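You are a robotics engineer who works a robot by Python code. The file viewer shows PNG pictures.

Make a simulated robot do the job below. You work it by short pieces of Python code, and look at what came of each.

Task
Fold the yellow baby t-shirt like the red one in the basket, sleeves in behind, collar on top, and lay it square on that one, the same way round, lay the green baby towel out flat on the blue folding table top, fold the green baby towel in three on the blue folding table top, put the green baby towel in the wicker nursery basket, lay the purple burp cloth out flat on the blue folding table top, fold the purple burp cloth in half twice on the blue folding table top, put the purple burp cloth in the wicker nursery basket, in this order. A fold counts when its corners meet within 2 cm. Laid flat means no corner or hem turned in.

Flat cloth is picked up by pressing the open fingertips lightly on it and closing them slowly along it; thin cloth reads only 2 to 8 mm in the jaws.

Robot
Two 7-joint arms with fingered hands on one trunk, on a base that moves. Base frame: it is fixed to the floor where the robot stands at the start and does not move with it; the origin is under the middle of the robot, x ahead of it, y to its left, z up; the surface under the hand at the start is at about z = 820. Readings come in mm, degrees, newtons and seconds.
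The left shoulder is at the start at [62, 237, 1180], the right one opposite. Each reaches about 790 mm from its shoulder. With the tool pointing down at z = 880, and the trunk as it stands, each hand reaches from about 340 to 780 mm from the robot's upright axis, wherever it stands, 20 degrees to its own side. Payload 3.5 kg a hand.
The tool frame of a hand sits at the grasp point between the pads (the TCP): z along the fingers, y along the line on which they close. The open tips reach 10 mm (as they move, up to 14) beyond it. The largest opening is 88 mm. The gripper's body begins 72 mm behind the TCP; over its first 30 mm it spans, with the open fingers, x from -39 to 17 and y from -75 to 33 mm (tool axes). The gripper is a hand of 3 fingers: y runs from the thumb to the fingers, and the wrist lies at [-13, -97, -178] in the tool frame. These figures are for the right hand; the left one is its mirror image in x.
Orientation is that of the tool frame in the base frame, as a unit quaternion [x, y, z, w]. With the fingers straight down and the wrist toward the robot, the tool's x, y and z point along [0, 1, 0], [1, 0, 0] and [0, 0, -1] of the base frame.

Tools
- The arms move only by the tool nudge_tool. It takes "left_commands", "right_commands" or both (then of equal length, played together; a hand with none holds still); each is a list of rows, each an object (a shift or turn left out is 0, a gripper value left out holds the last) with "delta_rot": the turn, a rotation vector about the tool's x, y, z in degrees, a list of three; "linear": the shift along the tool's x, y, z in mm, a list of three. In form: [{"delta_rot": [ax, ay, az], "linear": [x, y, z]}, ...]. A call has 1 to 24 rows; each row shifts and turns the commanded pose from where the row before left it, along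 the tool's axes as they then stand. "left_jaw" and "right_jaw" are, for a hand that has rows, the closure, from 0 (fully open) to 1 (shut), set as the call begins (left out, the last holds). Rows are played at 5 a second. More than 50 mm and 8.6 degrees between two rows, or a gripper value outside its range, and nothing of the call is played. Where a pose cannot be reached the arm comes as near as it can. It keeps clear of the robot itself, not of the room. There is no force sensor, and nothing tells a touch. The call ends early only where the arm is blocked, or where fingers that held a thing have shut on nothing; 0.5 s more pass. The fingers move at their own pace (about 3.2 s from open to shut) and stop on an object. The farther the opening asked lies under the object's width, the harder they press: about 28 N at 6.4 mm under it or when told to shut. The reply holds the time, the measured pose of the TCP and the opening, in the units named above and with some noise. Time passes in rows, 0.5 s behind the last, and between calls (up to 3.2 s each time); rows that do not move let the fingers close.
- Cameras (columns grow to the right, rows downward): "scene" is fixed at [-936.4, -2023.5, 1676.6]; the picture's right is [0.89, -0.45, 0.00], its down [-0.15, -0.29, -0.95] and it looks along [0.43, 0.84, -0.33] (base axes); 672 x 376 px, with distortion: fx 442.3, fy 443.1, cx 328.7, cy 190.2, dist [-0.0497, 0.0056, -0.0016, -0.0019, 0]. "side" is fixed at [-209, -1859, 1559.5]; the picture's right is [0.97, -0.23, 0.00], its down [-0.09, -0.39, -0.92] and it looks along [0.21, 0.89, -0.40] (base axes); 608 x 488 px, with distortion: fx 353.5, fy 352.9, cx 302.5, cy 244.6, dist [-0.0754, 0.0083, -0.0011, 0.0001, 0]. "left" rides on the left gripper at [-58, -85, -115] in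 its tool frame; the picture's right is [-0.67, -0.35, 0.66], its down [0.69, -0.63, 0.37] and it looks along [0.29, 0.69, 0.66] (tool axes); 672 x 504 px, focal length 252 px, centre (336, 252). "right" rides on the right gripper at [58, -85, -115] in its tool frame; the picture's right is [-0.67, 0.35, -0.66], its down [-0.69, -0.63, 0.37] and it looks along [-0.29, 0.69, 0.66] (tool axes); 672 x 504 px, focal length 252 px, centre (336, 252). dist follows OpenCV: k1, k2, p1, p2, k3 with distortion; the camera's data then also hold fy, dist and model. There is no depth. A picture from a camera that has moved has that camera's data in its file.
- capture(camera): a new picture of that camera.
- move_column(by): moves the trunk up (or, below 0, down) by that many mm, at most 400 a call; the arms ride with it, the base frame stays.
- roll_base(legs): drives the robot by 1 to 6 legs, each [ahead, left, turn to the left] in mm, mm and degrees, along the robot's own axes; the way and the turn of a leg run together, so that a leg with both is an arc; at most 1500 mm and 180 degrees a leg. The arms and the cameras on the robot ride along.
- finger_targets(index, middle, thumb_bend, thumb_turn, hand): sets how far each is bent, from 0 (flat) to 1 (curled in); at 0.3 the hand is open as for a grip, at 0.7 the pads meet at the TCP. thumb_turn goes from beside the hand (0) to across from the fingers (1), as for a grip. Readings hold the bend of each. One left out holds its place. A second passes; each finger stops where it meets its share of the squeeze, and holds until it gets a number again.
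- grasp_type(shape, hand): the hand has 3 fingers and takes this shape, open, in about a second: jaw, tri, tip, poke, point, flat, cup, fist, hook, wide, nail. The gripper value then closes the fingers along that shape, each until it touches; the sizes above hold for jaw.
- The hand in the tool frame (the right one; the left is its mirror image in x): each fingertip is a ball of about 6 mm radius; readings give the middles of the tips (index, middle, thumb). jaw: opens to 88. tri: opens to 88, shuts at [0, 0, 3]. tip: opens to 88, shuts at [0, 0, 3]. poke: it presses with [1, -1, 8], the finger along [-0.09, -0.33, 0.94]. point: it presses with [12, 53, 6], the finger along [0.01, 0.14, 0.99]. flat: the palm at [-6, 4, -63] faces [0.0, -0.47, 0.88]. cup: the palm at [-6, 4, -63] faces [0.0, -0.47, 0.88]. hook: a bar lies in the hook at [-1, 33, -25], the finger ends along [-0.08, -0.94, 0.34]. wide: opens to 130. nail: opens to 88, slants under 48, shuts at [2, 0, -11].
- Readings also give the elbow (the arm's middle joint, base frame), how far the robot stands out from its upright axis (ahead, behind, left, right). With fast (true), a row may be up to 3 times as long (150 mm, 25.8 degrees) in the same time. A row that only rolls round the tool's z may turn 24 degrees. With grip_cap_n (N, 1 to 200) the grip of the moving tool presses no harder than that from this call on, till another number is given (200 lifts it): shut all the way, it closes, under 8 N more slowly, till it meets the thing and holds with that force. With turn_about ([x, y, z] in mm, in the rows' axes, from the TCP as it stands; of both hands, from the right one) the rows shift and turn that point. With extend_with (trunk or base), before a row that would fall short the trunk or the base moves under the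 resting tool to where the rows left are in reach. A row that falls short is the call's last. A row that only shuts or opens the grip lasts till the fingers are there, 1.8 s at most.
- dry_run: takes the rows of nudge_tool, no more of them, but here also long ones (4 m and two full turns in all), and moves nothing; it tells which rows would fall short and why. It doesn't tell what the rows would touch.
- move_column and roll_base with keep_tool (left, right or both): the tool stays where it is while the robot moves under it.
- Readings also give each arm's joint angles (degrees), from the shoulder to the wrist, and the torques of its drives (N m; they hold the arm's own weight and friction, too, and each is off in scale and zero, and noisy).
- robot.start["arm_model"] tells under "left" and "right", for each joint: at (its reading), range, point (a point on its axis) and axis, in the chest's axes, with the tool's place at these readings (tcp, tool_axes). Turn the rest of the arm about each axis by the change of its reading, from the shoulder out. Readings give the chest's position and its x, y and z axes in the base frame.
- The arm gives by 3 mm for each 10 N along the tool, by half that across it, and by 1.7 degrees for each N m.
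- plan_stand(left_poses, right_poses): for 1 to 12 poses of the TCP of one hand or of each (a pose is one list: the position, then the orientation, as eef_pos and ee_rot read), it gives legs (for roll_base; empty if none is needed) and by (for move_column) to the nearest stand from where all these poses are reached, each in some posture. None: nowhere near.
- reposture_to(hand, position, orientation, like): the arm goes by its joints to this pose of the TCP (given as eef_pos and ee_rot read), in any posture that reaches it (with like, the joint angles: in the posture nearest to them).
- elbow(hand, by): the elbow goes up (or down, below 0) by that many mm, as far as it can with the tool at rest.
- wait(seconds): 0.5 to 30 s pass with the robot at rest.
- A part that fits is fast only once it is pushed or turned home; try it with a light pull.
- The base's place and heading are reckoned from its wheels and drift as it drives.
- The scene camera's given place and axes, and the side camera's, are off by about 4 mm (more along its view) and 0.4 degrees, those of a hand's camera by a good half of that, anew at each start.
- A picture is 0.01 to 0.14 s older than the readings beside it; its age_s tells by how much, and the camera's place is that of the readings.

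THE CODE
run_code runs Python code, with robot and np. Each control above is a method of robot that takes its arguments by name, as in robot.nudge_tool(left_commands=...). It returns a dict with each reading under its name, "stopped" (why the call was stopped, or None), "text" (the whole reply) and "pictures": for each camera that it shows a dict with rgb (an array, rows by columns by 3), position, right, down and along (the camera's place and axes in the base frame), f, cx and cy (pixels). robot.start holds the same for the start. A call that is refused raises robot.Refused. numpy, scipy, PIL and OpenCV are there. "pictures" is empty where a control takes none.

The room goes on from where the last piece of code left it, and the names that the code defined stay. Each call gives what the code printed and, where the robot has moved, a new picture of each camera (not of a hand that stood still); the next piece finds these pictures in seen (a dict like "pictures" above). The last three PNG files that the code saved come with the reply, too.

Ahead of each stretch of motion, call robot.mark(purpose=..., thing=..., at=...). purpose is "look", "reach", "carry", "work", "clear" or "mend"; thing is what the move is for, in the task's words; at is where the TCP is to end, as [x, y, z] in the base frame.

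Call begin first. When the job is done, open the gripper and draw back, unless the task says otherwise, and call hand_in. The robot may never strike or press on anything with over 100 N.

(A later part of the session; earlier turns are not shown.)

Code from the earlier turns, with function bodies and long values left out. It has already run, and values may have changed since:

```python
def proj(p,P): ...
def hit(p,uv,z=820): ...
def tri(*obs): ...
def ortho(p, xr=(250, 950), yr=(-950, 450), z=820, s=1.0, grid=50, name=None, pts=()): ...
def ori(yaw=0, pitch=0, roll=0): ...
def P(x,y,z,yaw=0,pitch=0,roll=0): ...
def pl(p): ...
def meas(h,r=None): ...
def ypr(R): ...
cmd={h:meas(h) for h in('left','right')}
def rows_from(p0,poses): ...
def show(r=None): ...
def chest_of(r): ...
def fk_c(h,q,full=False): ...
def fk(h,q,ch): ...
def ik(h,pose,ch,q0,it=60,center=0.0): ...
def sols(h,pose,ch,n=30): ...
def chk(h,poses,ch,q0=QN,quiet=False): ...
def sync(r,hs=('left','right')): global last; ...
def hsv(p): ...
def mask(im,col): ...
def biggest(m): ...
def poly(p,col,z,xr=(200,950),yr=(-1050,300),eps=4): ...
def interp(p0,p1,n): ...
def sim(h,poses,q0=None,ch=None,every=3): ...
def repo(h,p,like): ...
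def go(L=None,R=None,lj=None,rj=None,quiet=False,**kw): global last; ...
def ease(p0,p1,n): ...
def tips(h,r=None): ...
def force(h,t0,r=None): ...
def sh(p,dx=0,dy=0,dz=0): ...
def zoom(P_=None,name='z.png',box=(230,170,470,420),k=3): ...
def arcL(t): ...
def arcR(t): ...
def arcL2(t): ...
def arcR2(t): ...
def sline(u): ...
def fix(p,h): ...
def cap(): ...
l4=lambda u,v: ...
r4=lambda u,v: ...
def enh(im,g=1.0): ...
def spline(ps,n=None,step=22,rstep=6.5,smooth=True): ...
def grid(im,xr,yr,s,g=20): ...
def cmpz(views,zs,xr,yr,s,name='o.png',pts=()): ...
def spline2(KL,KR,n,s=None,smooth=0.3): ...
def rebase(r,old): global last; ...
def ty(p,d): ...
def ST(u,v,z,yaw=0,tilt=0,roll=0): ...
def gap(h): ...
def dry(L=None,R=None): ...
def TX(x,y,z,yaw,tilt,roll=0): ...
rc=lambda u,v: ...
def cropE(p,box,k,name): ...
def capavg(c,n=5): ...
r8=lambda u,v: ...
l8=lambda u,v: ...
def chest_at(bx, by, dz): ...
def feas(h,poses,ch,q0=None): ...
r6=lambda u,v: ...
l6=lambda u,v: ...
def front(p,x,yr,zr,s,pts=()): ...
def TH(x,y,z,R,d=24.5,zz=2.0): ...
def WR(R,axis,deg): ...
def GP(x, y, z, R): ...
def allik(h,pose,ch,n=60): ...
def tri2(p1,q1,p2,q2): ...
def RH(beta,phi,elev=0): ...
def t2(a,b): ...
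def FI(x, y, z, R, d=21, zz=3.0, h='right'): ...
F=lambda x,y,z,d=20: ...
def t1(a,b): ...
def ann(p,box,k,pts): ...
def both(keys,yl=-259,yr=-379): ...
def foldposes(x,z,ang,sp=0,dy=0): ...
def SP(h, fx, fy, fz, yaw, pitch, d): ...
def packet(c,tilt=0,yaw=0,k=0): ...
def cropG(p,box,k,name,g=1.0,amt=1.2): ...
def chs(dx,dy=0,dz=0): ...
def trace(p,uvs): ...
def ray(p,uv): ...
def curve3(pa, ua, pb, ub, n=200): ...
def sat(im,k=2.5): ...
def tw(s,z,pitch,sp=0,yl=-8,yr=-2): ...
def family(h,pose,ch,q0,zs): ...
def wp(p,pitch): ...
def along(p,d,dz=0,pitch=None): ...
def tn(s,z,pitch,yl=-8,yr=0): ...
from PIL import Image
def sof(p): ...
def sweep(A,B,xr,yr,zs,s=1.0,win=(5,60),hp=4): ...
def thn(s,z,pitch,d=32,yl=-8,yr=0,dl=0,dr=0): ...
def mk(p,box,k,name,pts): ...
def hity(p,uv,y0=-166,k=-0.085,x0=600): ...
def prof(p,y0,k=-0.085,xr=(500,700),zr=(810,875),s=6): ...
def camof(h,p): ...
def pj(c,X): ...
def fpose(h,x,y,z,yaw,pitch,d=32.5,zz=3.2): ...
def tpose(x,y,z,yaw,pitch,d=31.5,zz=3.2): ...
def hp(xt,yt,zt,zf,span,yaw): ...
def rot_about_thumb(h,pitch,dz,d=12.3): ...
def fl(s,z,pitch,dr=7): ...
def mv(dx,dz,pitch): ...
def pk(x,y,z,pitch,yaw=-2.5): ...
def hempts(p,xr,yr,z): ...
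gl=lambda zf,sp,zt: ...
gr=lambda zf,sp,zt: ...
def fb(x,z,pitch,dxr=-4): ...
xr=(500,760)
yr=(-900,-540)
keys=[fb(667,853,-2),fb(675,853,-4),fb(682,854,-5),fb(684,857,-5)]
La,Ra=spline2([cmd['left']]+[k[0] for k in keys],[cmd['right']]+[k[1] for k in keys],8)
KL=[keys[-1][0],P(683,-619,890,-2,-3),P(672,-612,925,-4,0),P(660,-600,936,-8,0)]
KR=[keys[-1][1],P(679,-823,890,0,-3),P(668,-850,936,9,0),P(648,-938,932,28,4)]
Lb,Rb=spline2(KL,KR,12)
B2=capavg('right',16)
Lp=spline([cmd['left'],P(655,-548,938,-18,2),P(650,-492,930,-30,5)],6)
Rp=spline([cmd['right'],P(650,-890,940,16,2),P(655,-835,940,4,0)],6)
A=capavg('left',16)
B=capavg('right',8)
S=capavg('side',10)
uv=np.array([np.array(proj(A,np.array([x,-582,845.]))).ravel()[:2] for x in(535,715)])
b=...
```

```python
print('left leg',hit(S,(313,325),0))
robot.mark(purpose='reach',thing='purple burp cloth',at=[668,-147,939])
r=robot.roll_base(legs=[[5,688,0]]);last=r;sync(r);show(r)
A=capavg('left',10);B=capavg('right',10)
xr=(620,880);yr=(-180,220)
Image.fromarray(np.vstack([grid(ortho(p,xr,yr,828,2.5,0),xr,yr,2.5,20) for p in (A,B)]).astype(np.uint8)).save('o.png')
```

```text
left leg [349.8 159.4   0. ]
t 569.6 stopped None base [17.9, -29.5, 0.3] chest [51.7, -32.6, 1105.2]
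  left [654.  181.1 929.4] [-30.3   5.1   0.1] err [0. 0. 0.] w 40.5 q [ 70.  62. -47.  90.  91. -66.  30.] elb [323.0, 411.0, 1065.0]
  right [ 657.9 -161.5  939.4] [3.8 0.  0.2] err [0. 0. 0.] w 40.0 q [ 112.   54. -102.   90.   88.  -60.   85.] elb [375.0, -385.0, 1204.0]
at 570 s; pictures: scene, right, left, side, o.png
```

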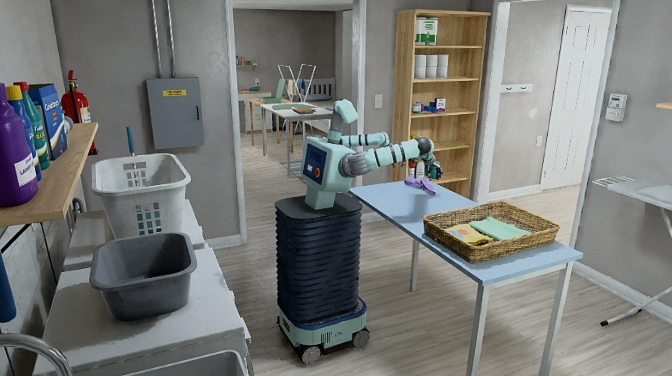

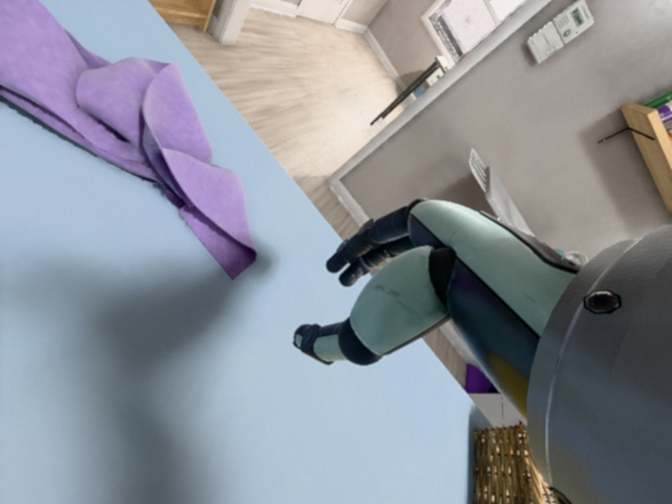

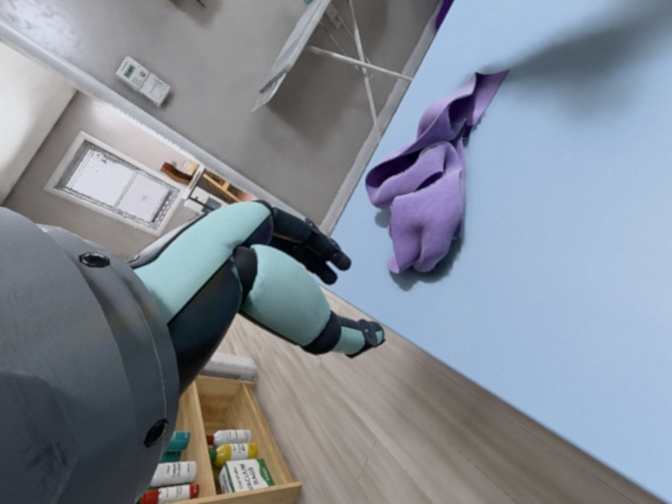

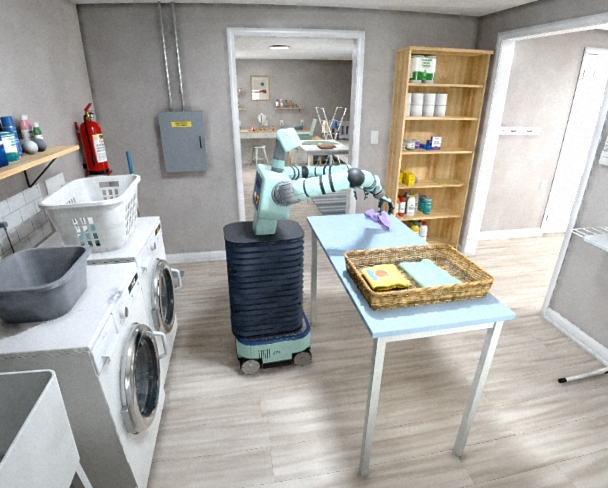

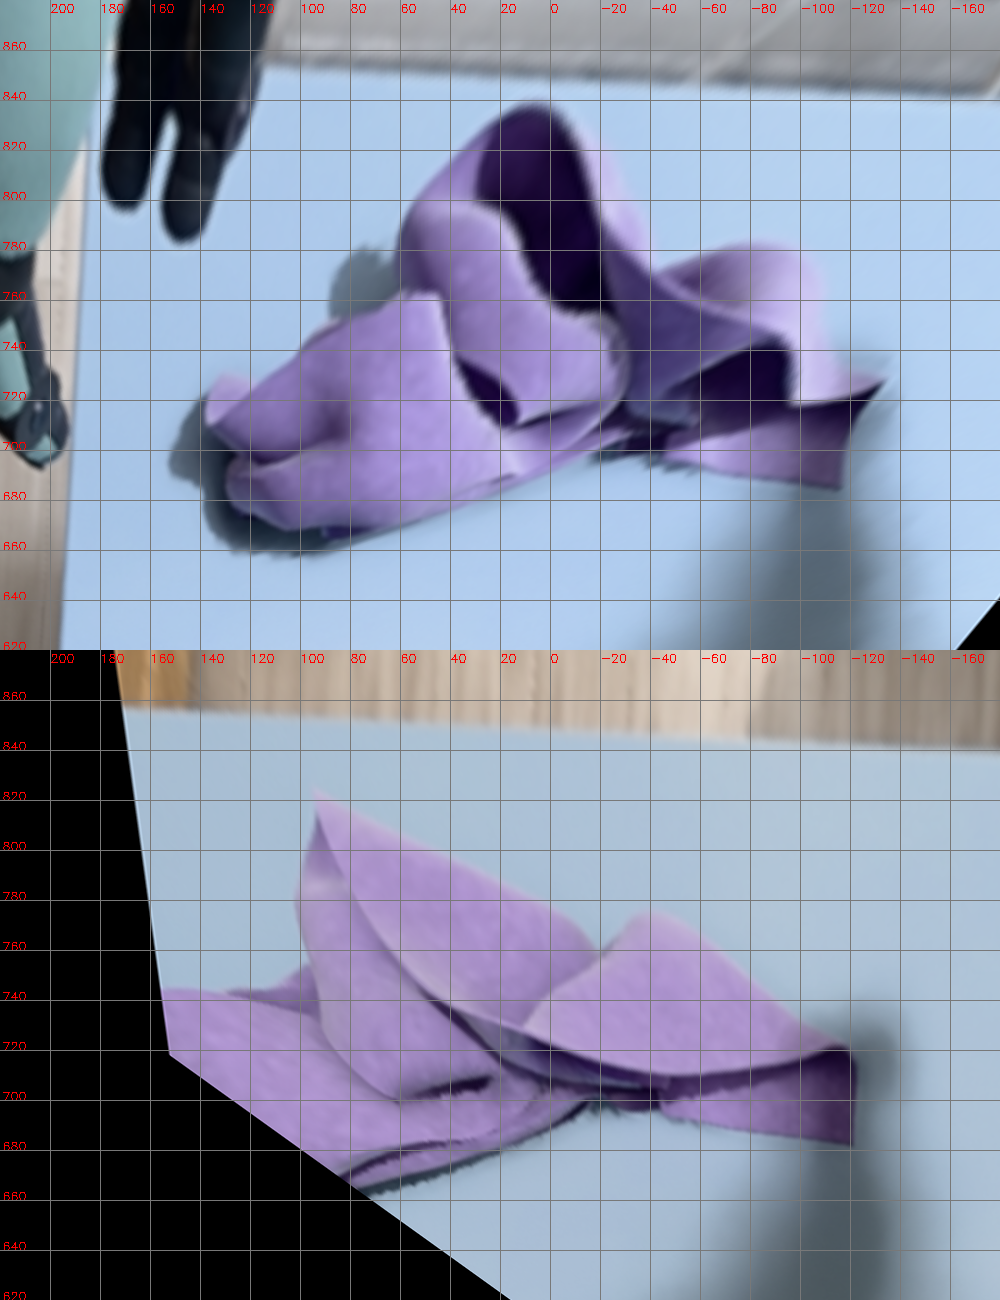

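```python
cropG(A,(350,50,530,300),4,'a.png',g=0.7);cropG(B,(0,0,280,300),3,'b.png',g=0.7)
print(tri((A,(509,70)),(B,(233,280))))
```

```text
(array([ 686.6, -121.8,  822.1]), [1.2, 1.2])
at 570 s; pictures: a.png, b.png
```

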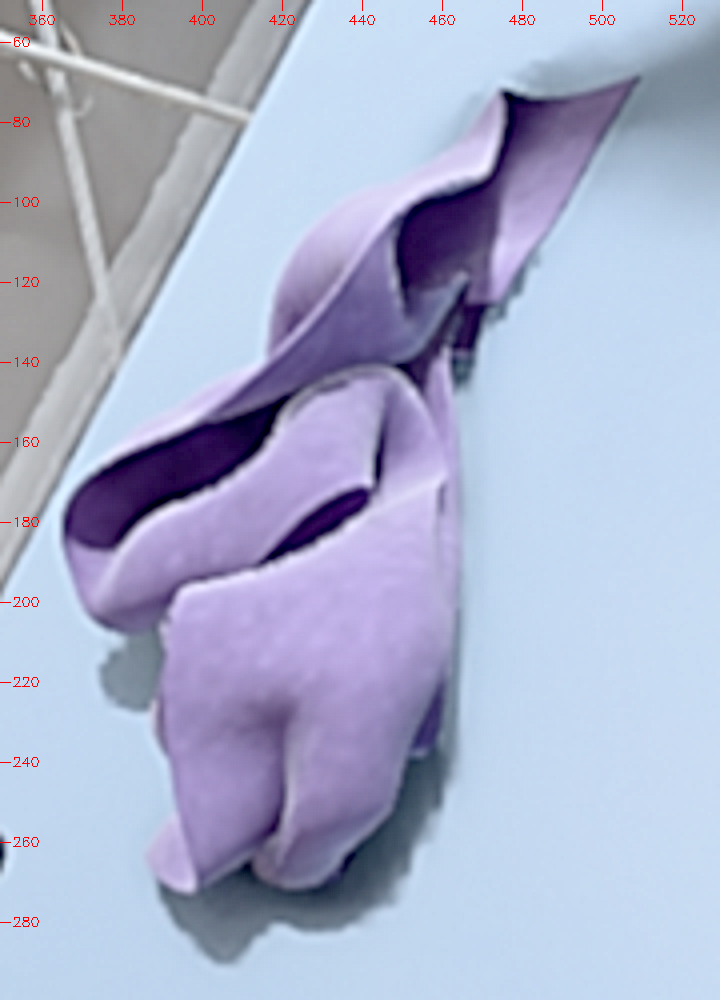

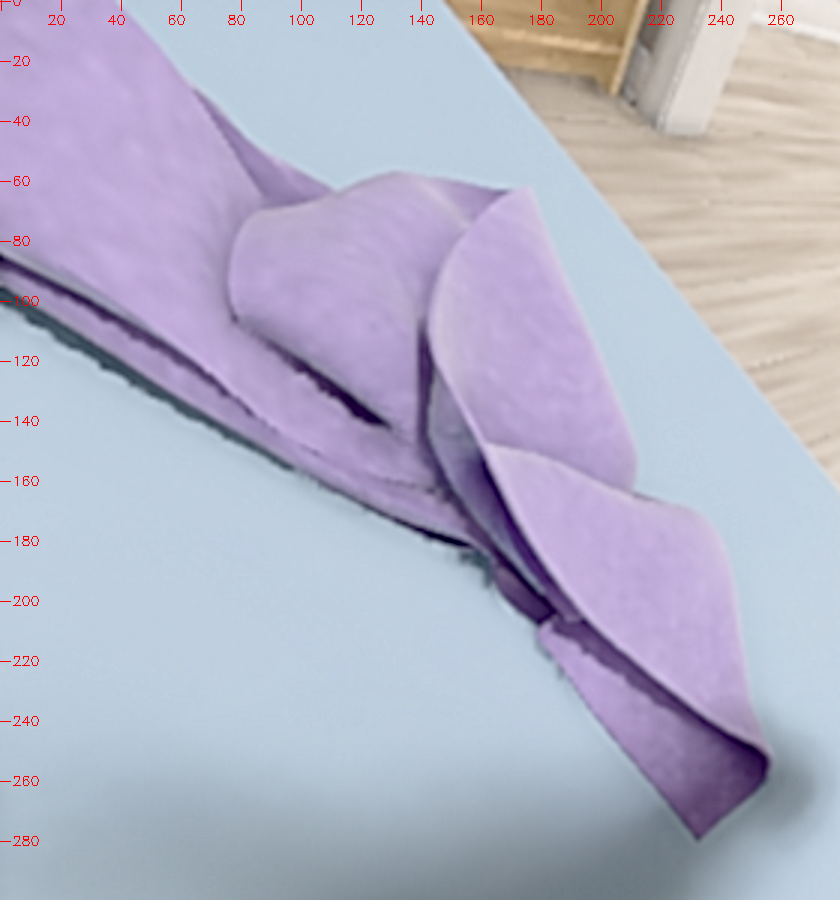

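```python
robot.mark(purpose='reach',thing='purple burp cloth: corner',at=[696,-109,830])
Rp=spline([cmd['right'],P(672,-135,905,-3,6),P(684,-109,862,-9,12)],9)
sim('right',Rp,every=9)
r=go(None,Rp,rj=0.9)
B3=capavg('right',10);A3=capavg('left',6)
cropG(B3,(150,100,420,370),3,'b.png',g=0.6)
xr=(660,780);yr=(-160,-20)
Image.fromarray(np.hstack([grid(ortho(B3,xr,yr,z,4,0),xr,yr,4,10) for z in (823,840)]).astype(np.uint8)).save('o.png')
print(gap('right'),tips('right'))
```

```text
right [ 684. -109.  862.] [-9. 12.  0.] q [ 105.   37. -106.   83.   65.  -68.  121.] e 0 a 0 elb [ 410. -313. 1148.]
t 571.9 stopped None base [17.9, -29.8, 0.3] chest [52.0, -30.8, 1104.3]
  left [654.  182.8 928.5] [-30.3   5.2   0.1] err [ 0.   1.7 -0.9] w 40.5 q [ 70.  62. -47.  90.  91. -66.  30.] elb [324.0, 411.0, 1064.0]
  right [ 684.  -108.5  861.4] [-9.  11.9 -0.4] err [-0.   0.5 -0.6] w 7.5 q [ 105.   37. -106.   83.   66.  -69.  121.] elb [408.0, -314.0, 1150.0]
21.6 [[ 695.  -105.3  860.7]
 [ 694.1 -119.1  859.9]
 [ 674.  -107.   856. ]]
at 572 s; pictures: scene, right, side, b.png, o.png
```

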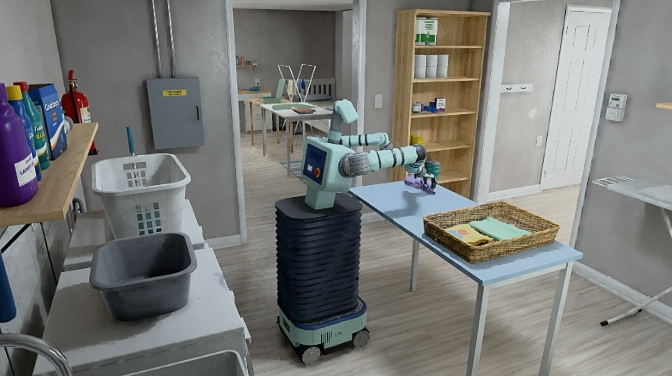

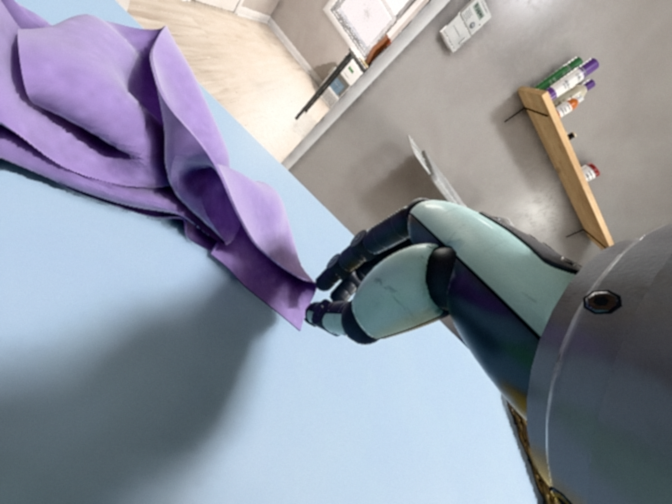

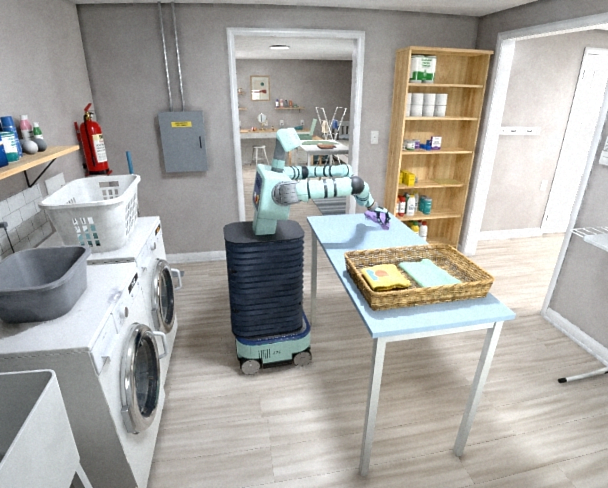

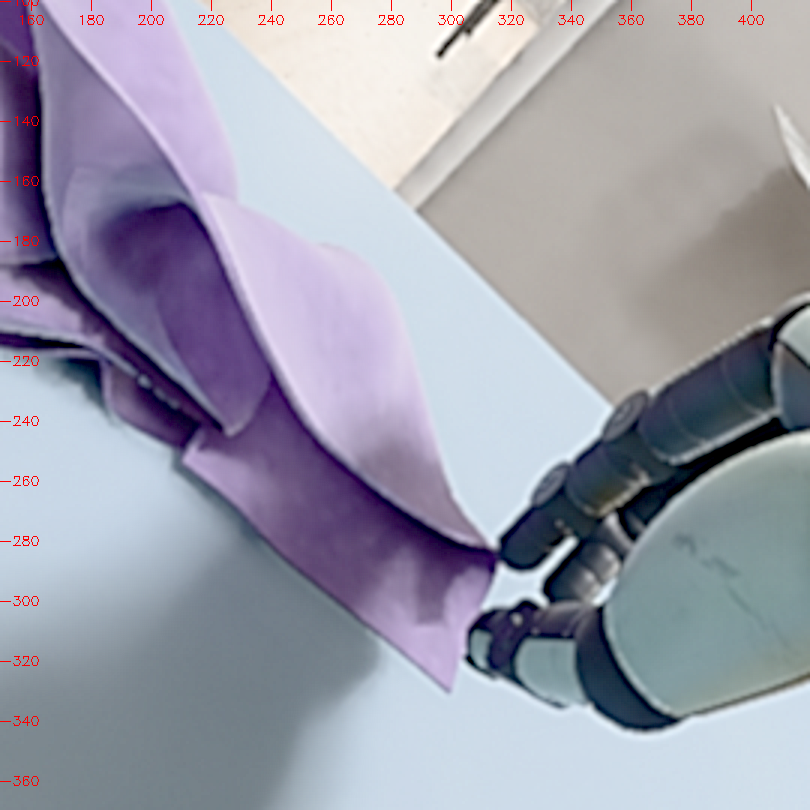

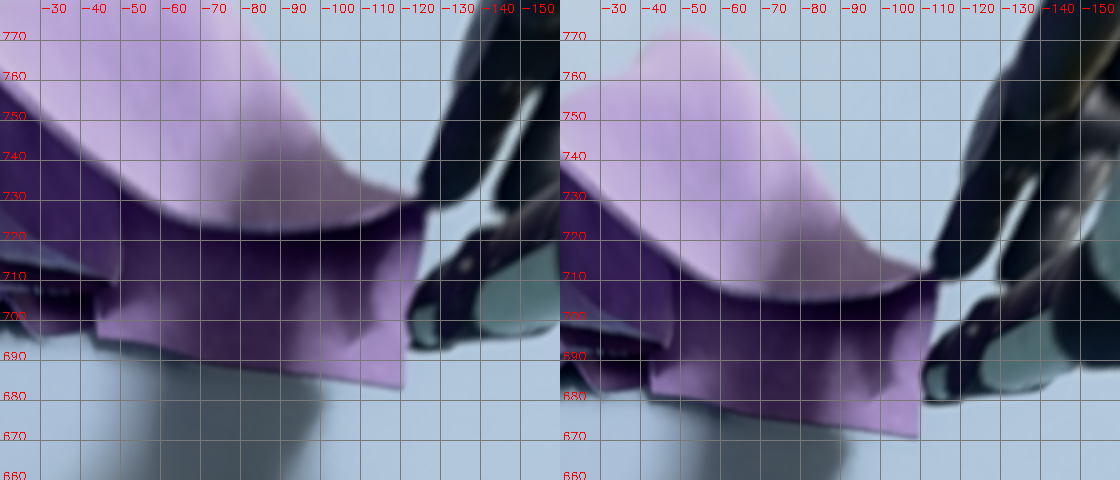

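```python
gr=lambda zf,sp,zt,x=688.5: hp(x,-103,zt,zf,sp,-9)
Rp=spline([cmd['right'],gr(840,21.6,837,686),gr(829.5,21.6,826.3)],6)
r=go(None,Rp,quiet=True)
print(tips('right'))
Rp=[gr(829.5,s,826.3) for s in (25,30,35,39,40)]+[gr(827.5,40,826.3),gr(826.2,40,826.2)]
r=go(None,Rp,rj=0.68,quiet=True)
print(gap('right'),tips('right'))
B3=capavg('right',6);cropG(B3,(220,190,420,390),3,'b0.png',g=0.6)
Rp=[gr(826.2,s,826.2,688.5+(40-s)*0.8) for s in (37,32,27,22,17,13,12,12)]
r=go(None,Rp,rj=1,quiet=True,grip_cap_n=12)
print(gap('right'),tips('right'))
robot.mark(purpose='work',thing='purple burp cloth: lift it to untwist it',at=[600,-120,1080])
r=go(None,interp(cmd['right'],sh(cmd['right'],dx=-10,dz=45),4))
print(gap('right'))
B3=capavg('right',6);cropG(B3,(220,190,420,390),3,'b.png',g=0.6)
```

```text
[[ 709.4 -100.3  831.7]
 [ 708.5 -114.1  830.8]
 [ 689.5 -102.2  828.7]]
42.0 [[ 727.9 -103.2  828.1]
 [ 726.1 -117.1  828.5]
 [ 685.8 -101.7  827.2]]
6.2 [[ 715.9  -97.   829. ]
 [ 716.8 -112.8  828.1]
 [ 710.4 -102.3  828.9]]
t 578.4 stopped None base [17.9, -29.8, 0.3] chest [51.9, -30.8, 1104.6]
  left [653.9 182.8 929. ] [-30.3   5.2   0.1] err [-0.1  1.7 -0.4] w 40.5 q [ 70.  62. -47.  90.  91. -66.  30.] elb [323.0, 411.0, 1065.0]
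  right [ 706.3 -103.   874.3] [-9.   4.5 -0.2] err [-0.3  0.9  0.5] w 0.0 q [ 105.   34. -102.   71.   80.  -65.  103.] elb [410.0, -298.0, 1148.0]
6.7
at 578 s; pictures: scene, right, side, b0.png, b.png
```

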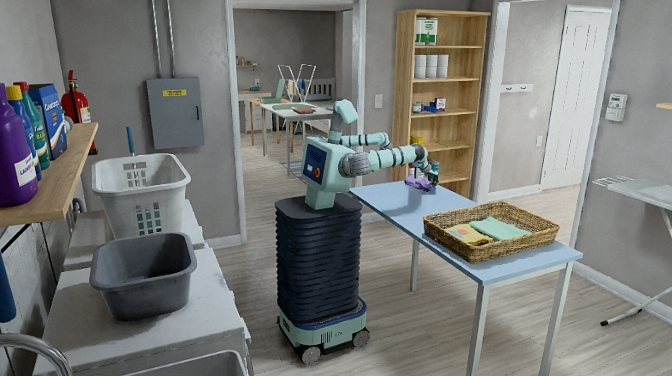

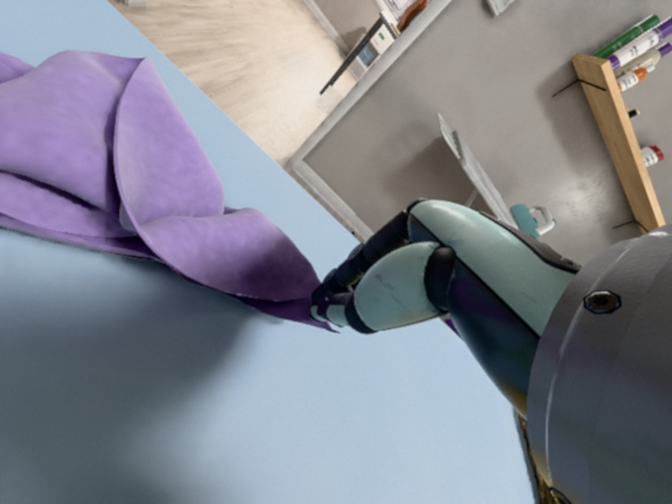

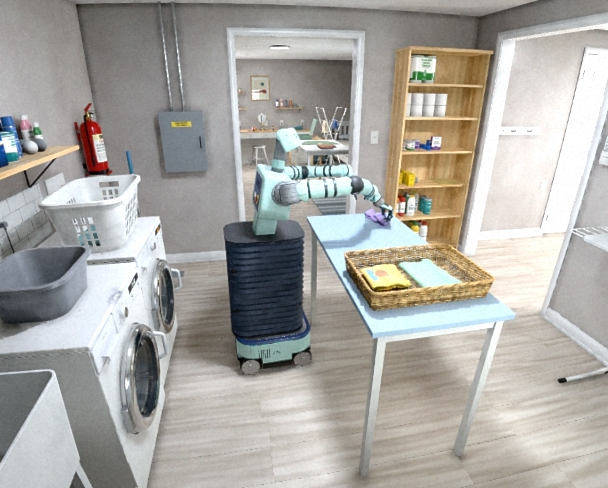

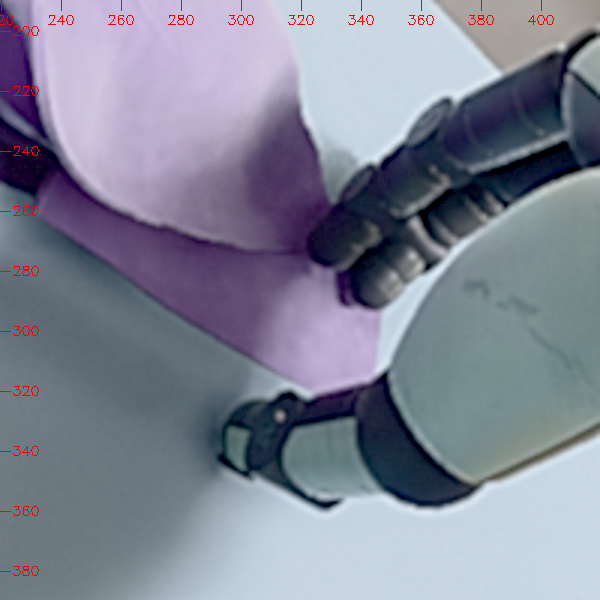

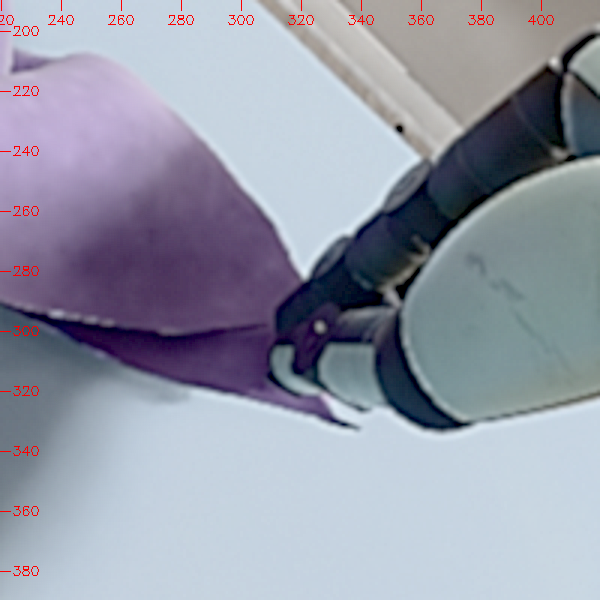

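```python
Rp=spline([cmd['right'],P(685,-85,950,-8,5),P(645,-70,1030,-5,6),P(610,-70,1100,0,8)],14)
sim('right',Rp,every=7)
r=go(None,Rp)
print(gap('right'))
S=capavg('side',8);C=capavg('scene',8)
mk(C,(380,120,470,210),10,'c.png',[]);mk(S,(335,160,425,250),10,'s.png',[])
A=capavg('left',6);Image.fromarray(np.clip(A['rgb'],0,255).astype(np.uint8)).save('a.png')
```

```text
right [667.  -75.6 988.9] [-6.6  5.5  0. ] q [117.  40. -99.  83.  91. -75. 105.] e 0 a 0 elb [ 395. -307. 1220.]
   right [ 610.  -70. 1100.] [-0.  8.  0.] q [129.  49. -94.  95. 101. -82. 102.] e 0 a 0 elb [ 358. -337. 1283.]
t 581.6 stopped None base [17.9, -29.8, 0.3] chest [50.7, -31.0, 1106.3]
  left [653.9 182.7 929. ] [-30.3   5.2   0.1] err [-0.1  1.6 -0.4] w 40.5 q [ 70.  61. -47.  90.  91. -66.  30.] elb [323.0, 410.0, 1065.0]
  right [ 609.8  -68.3 1100.2] [ 0.1  7.8 -0.3] err [-0.2  1.7  0.2] w 0.0 q [130.  48. -95.  95. 101. -82. 102.] elb [354.0, -336.0, 1287.0]
6.7
at 583 s; pictures: scene, right, side, c.png, s.png, a.png
```

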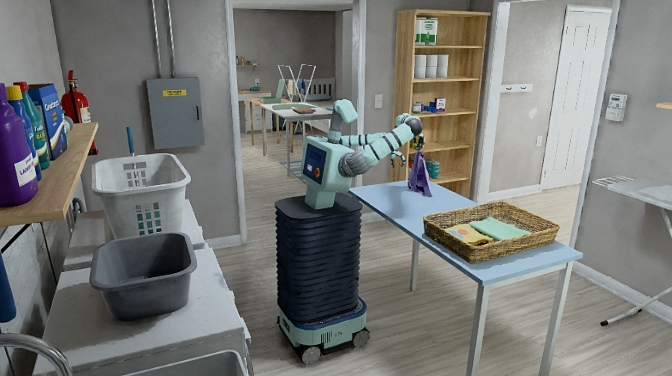

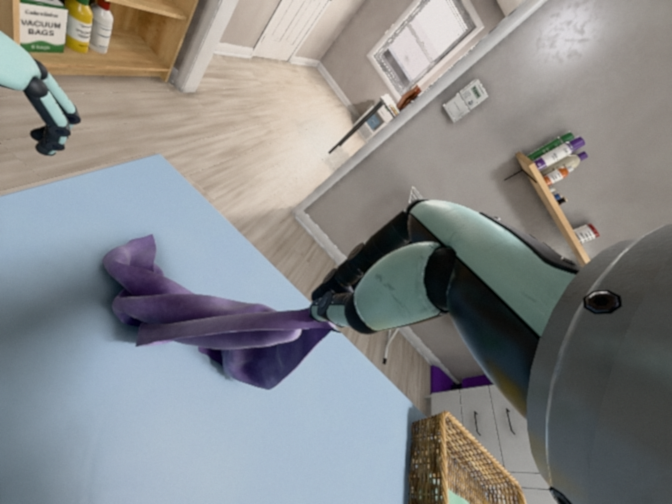

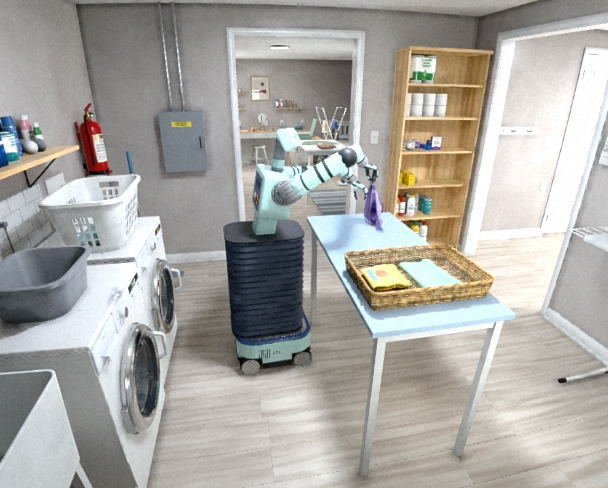

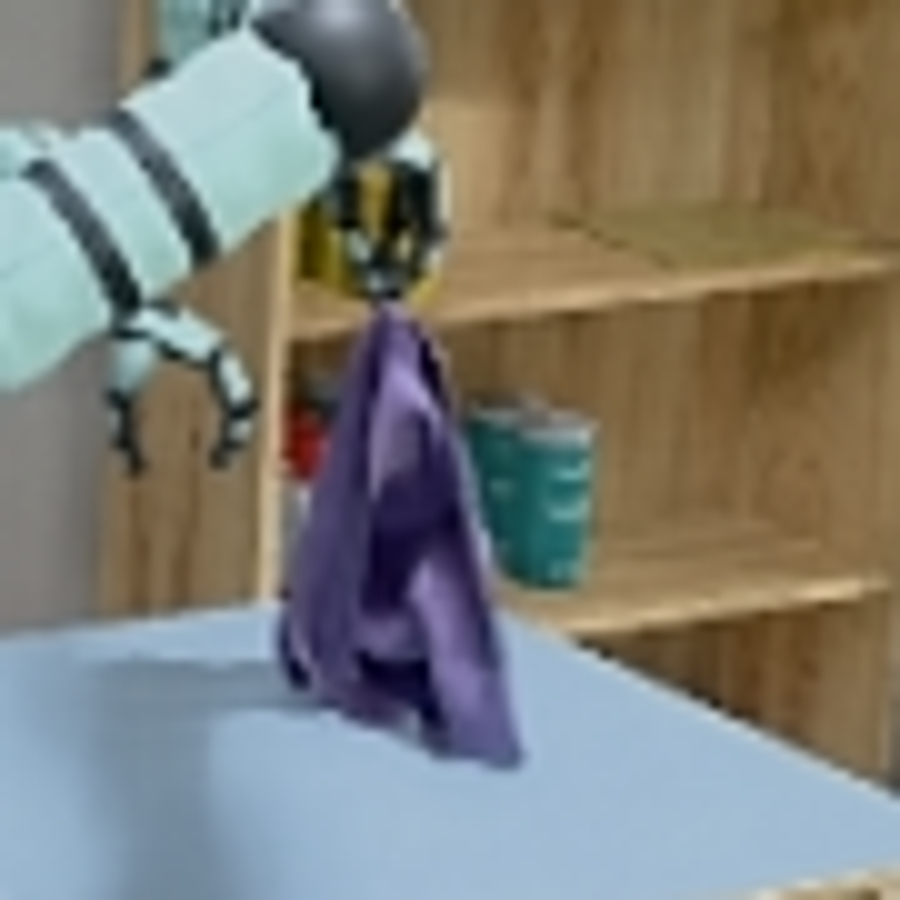

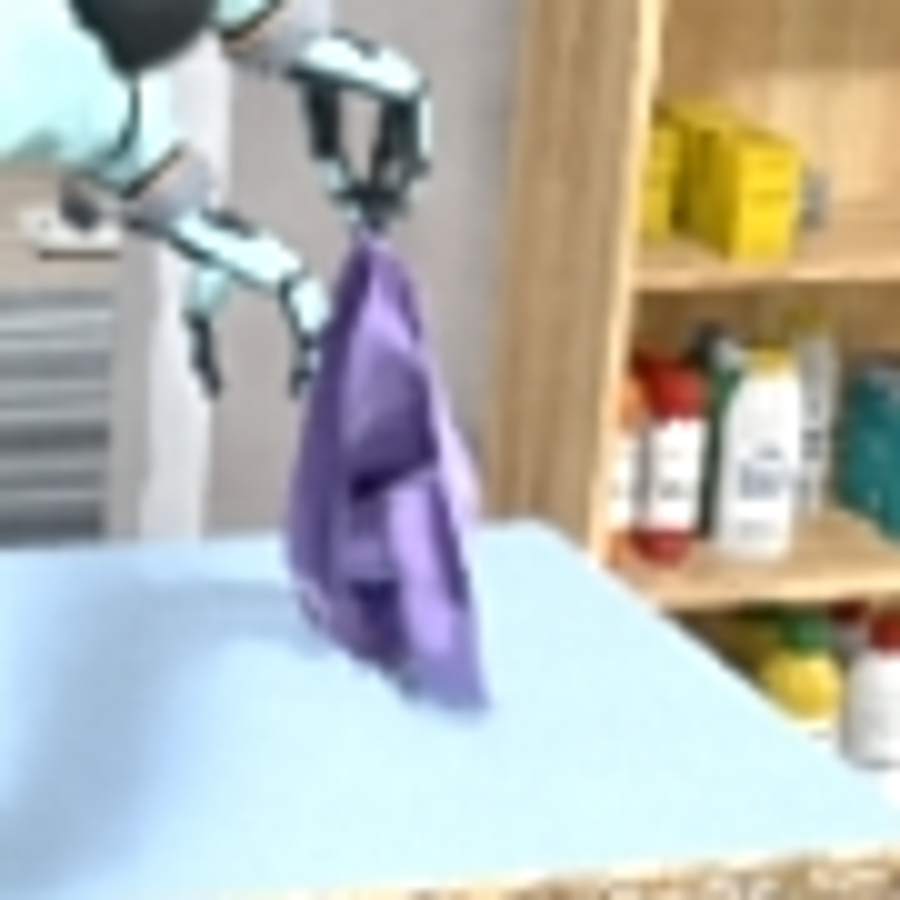

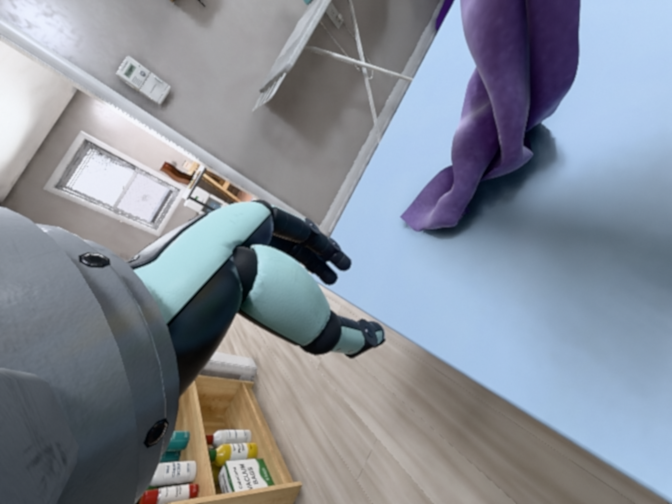

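```python
r=robot.move_column(by=190);last=r;sync(r);show(r)
print(gap('right'))
S=capavg('side',8);C=capavg('scene',8)
mk(C,(375,95,475,205),9,'c.png',[]);mk(S,(330,130,430,245),9,'s.png',[])
```

```text
t 585.5 stopped None base [17.9, -29.8, 0.3] chest [-0.9, -31.2, 1300.6]
  left [ 654.4  182.2 1117.1] [-30.5   5.1  -0. ] err [0. 0. 0.] w 40.5 q [ 63.  47. -44.  71.  91. -68.  18.] elb [300.0, 365.0, 1247.0]
  right [ 611.1  -68.7 1288.2] [ 0.   8.2 -0.2] err [0. 0. 0.] w 0.0 q [107.  40. -81.  81.  94. -87.  94.] elb [332.0, -324.0, 1433.0]
5.8
at 586 s; pictures: scene, right, left, side, c.png, s.png
```

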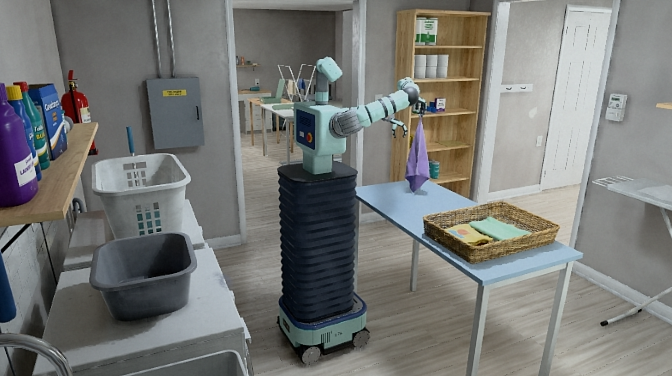

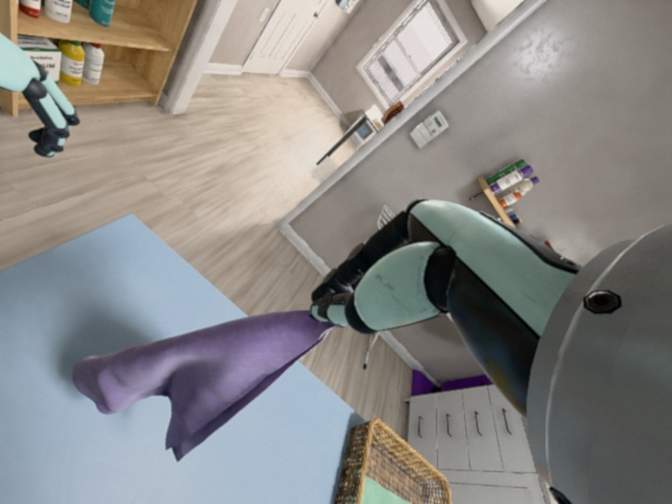

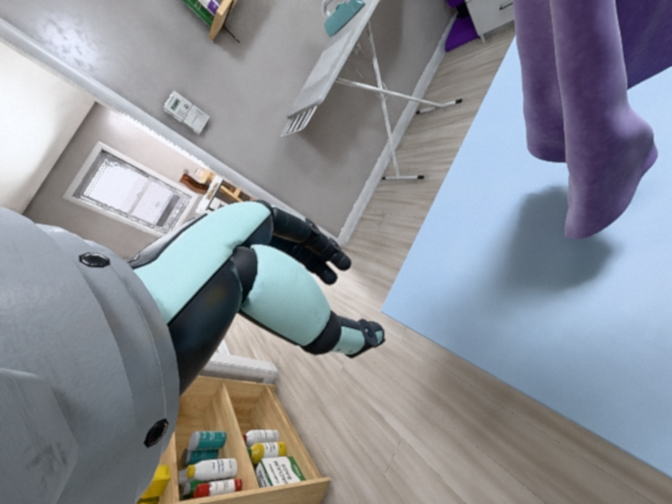

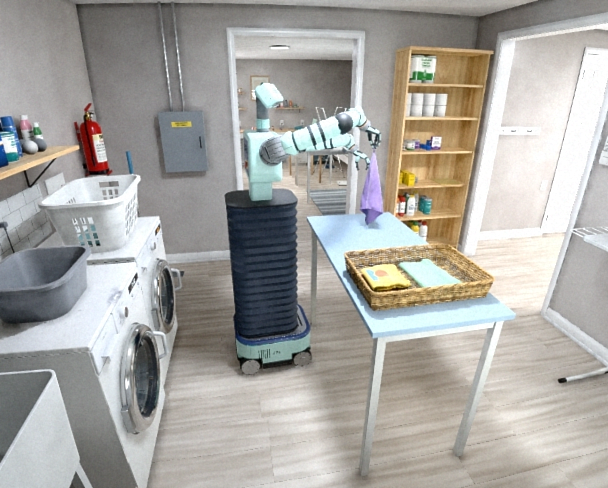

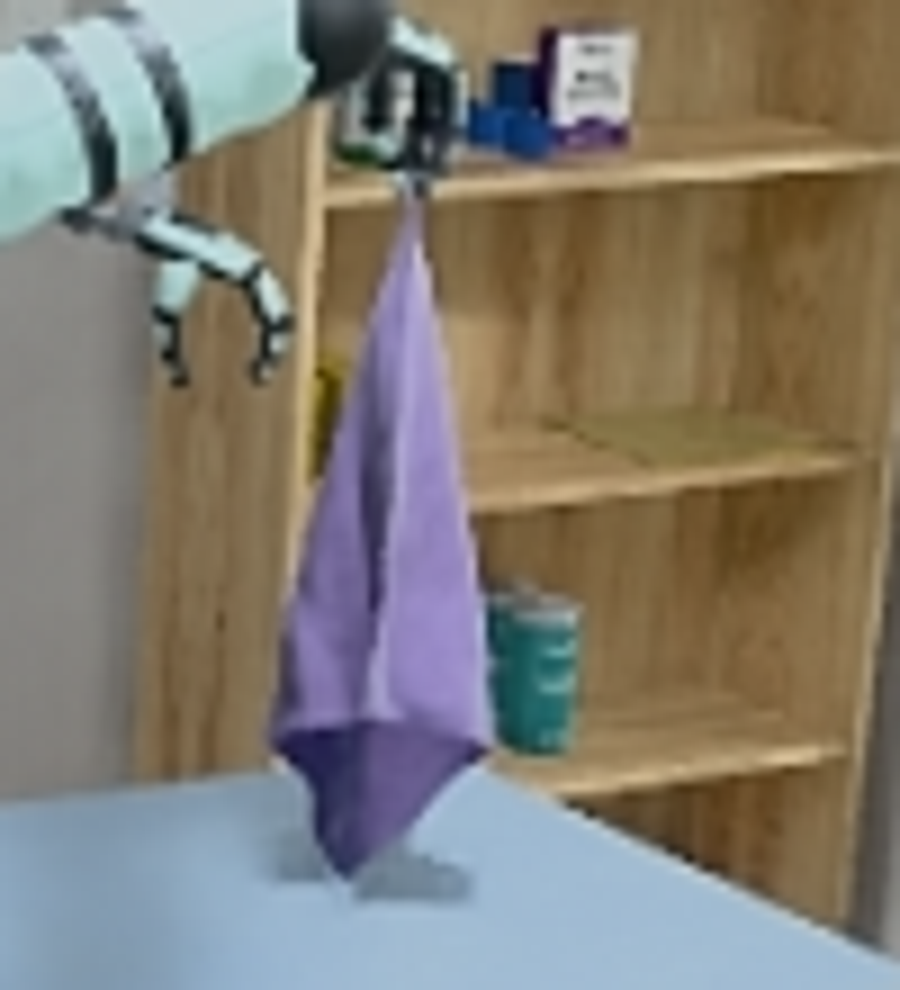

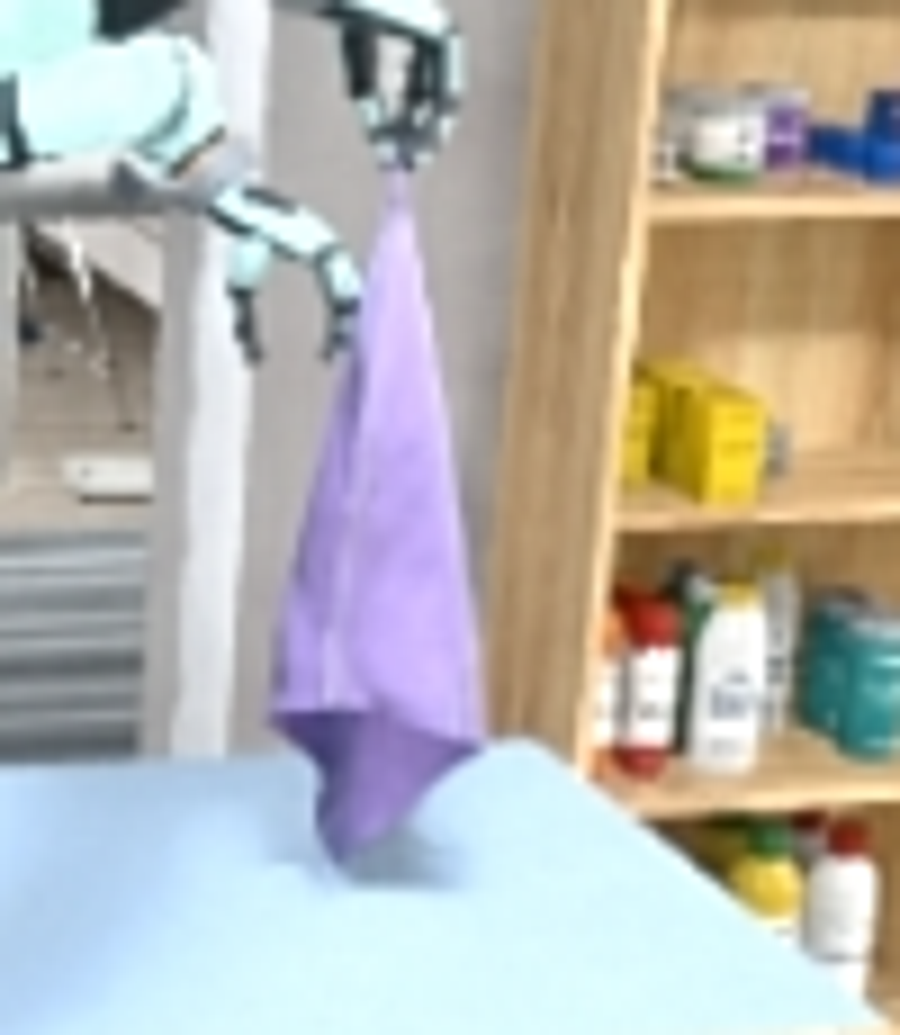

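```python
B=capavg('right',10);A=capavg('left',10)
cropG(B,(50,280,360,490),4,'b.png',g=0.55);cropG(A,(490,0,672,260),4,'a.png',g=0.6)
def spx(box,k,x,y): return (box[0]+x/k-0.5,box[1]+y/k-0.5)
cb=(375,95);sb=(330,130)
print('tip',tri((S,spx(sb,9,340,862)),(C,spx(cb,9,347,877)),(A,(572,238))))
for uv in [(178,461),(166,448)]:
    print(tri((S,spx(sb,9,338,705)),(B,uv)),tri((C,spx(cb,9,385,718)),(B,uv)))
print('pinch',tri((S,spx(sb,9,400,168)),(C,spx(cb,9,417,195))),cmd['right'][0])
```

```text
tip (array([632.8, -22.8, 809.5]), [5.5, 8.4, 3.8])
(array([ 558.3, -147.4,  966.2]), [2.8, 2.8]) (array([ 559.4, -150. ,  962.1]), [4.0, 4.0])
(array([ 565.5, -128. ,  959.3]), [4.2, 4.2]) (array([ 568.7, -132.3,  955.3]), [8.0, 8.0])
pinch (array([ 589.9, -115.9, 1280. ]), [1.7, 1.7]) [ 611.1  -68.7 1288.2]
at 589 s; pictures: b.png, a.png
```

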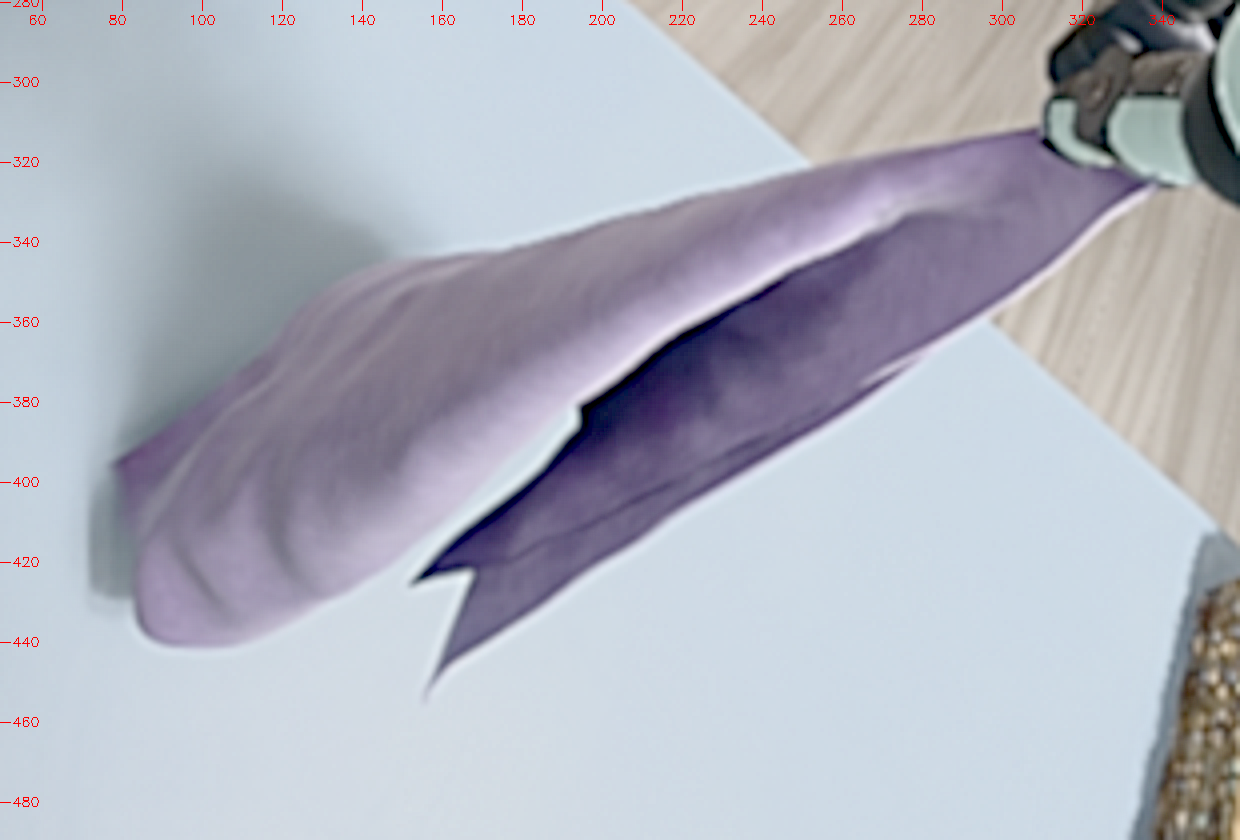

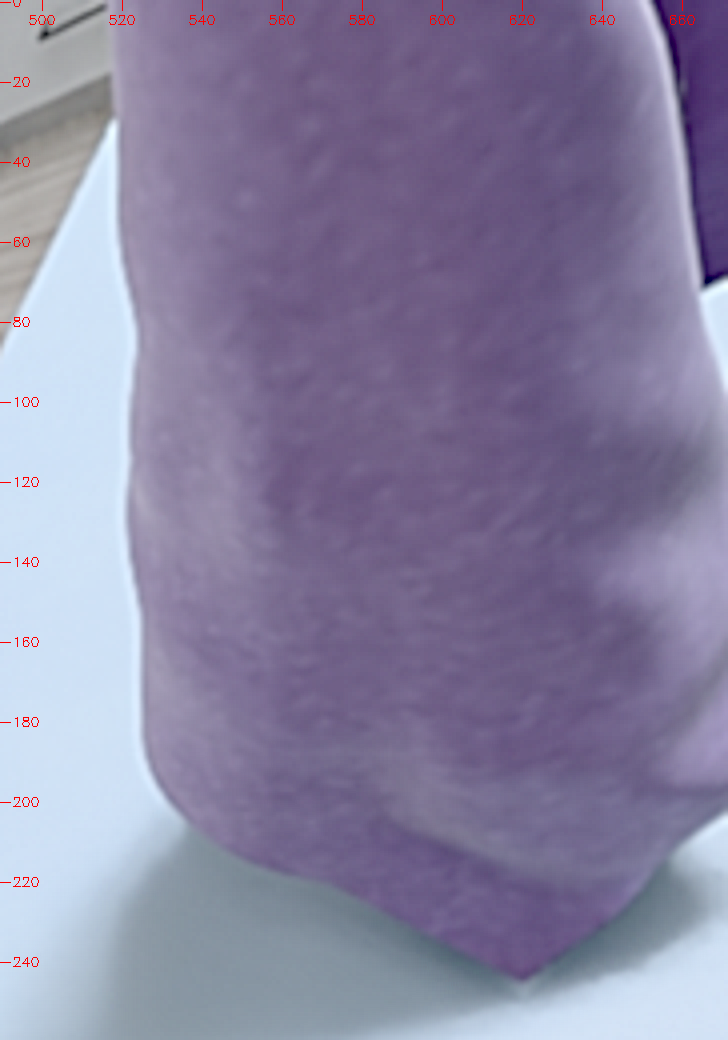

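```python
B=capavg('right',6);A=capavg('left',6);S=capavg('side',8);C=capavg('scene',8)
cropG(B,(50,280,360,490),3,'b.png',g=0.55)
Image.fromarray(np.clip(A['rgb'],0,255).astype(np.uint8)).save('a.png')
mk(C,(375,95,475,205),8,'c.png',[]);mk(S,(330,130,430,240),8,'s.png',[])
Image.fromarray(np.hstack([np.array(Image.open('c.png')),np.array(Image.open('s.png'))])).save('cs.png')
Image.open('a.png').save('a.png');Image.open('b.png').save('b.png')
```

```text
at 593 s; pictures: cs.png, a.png, b.png
```

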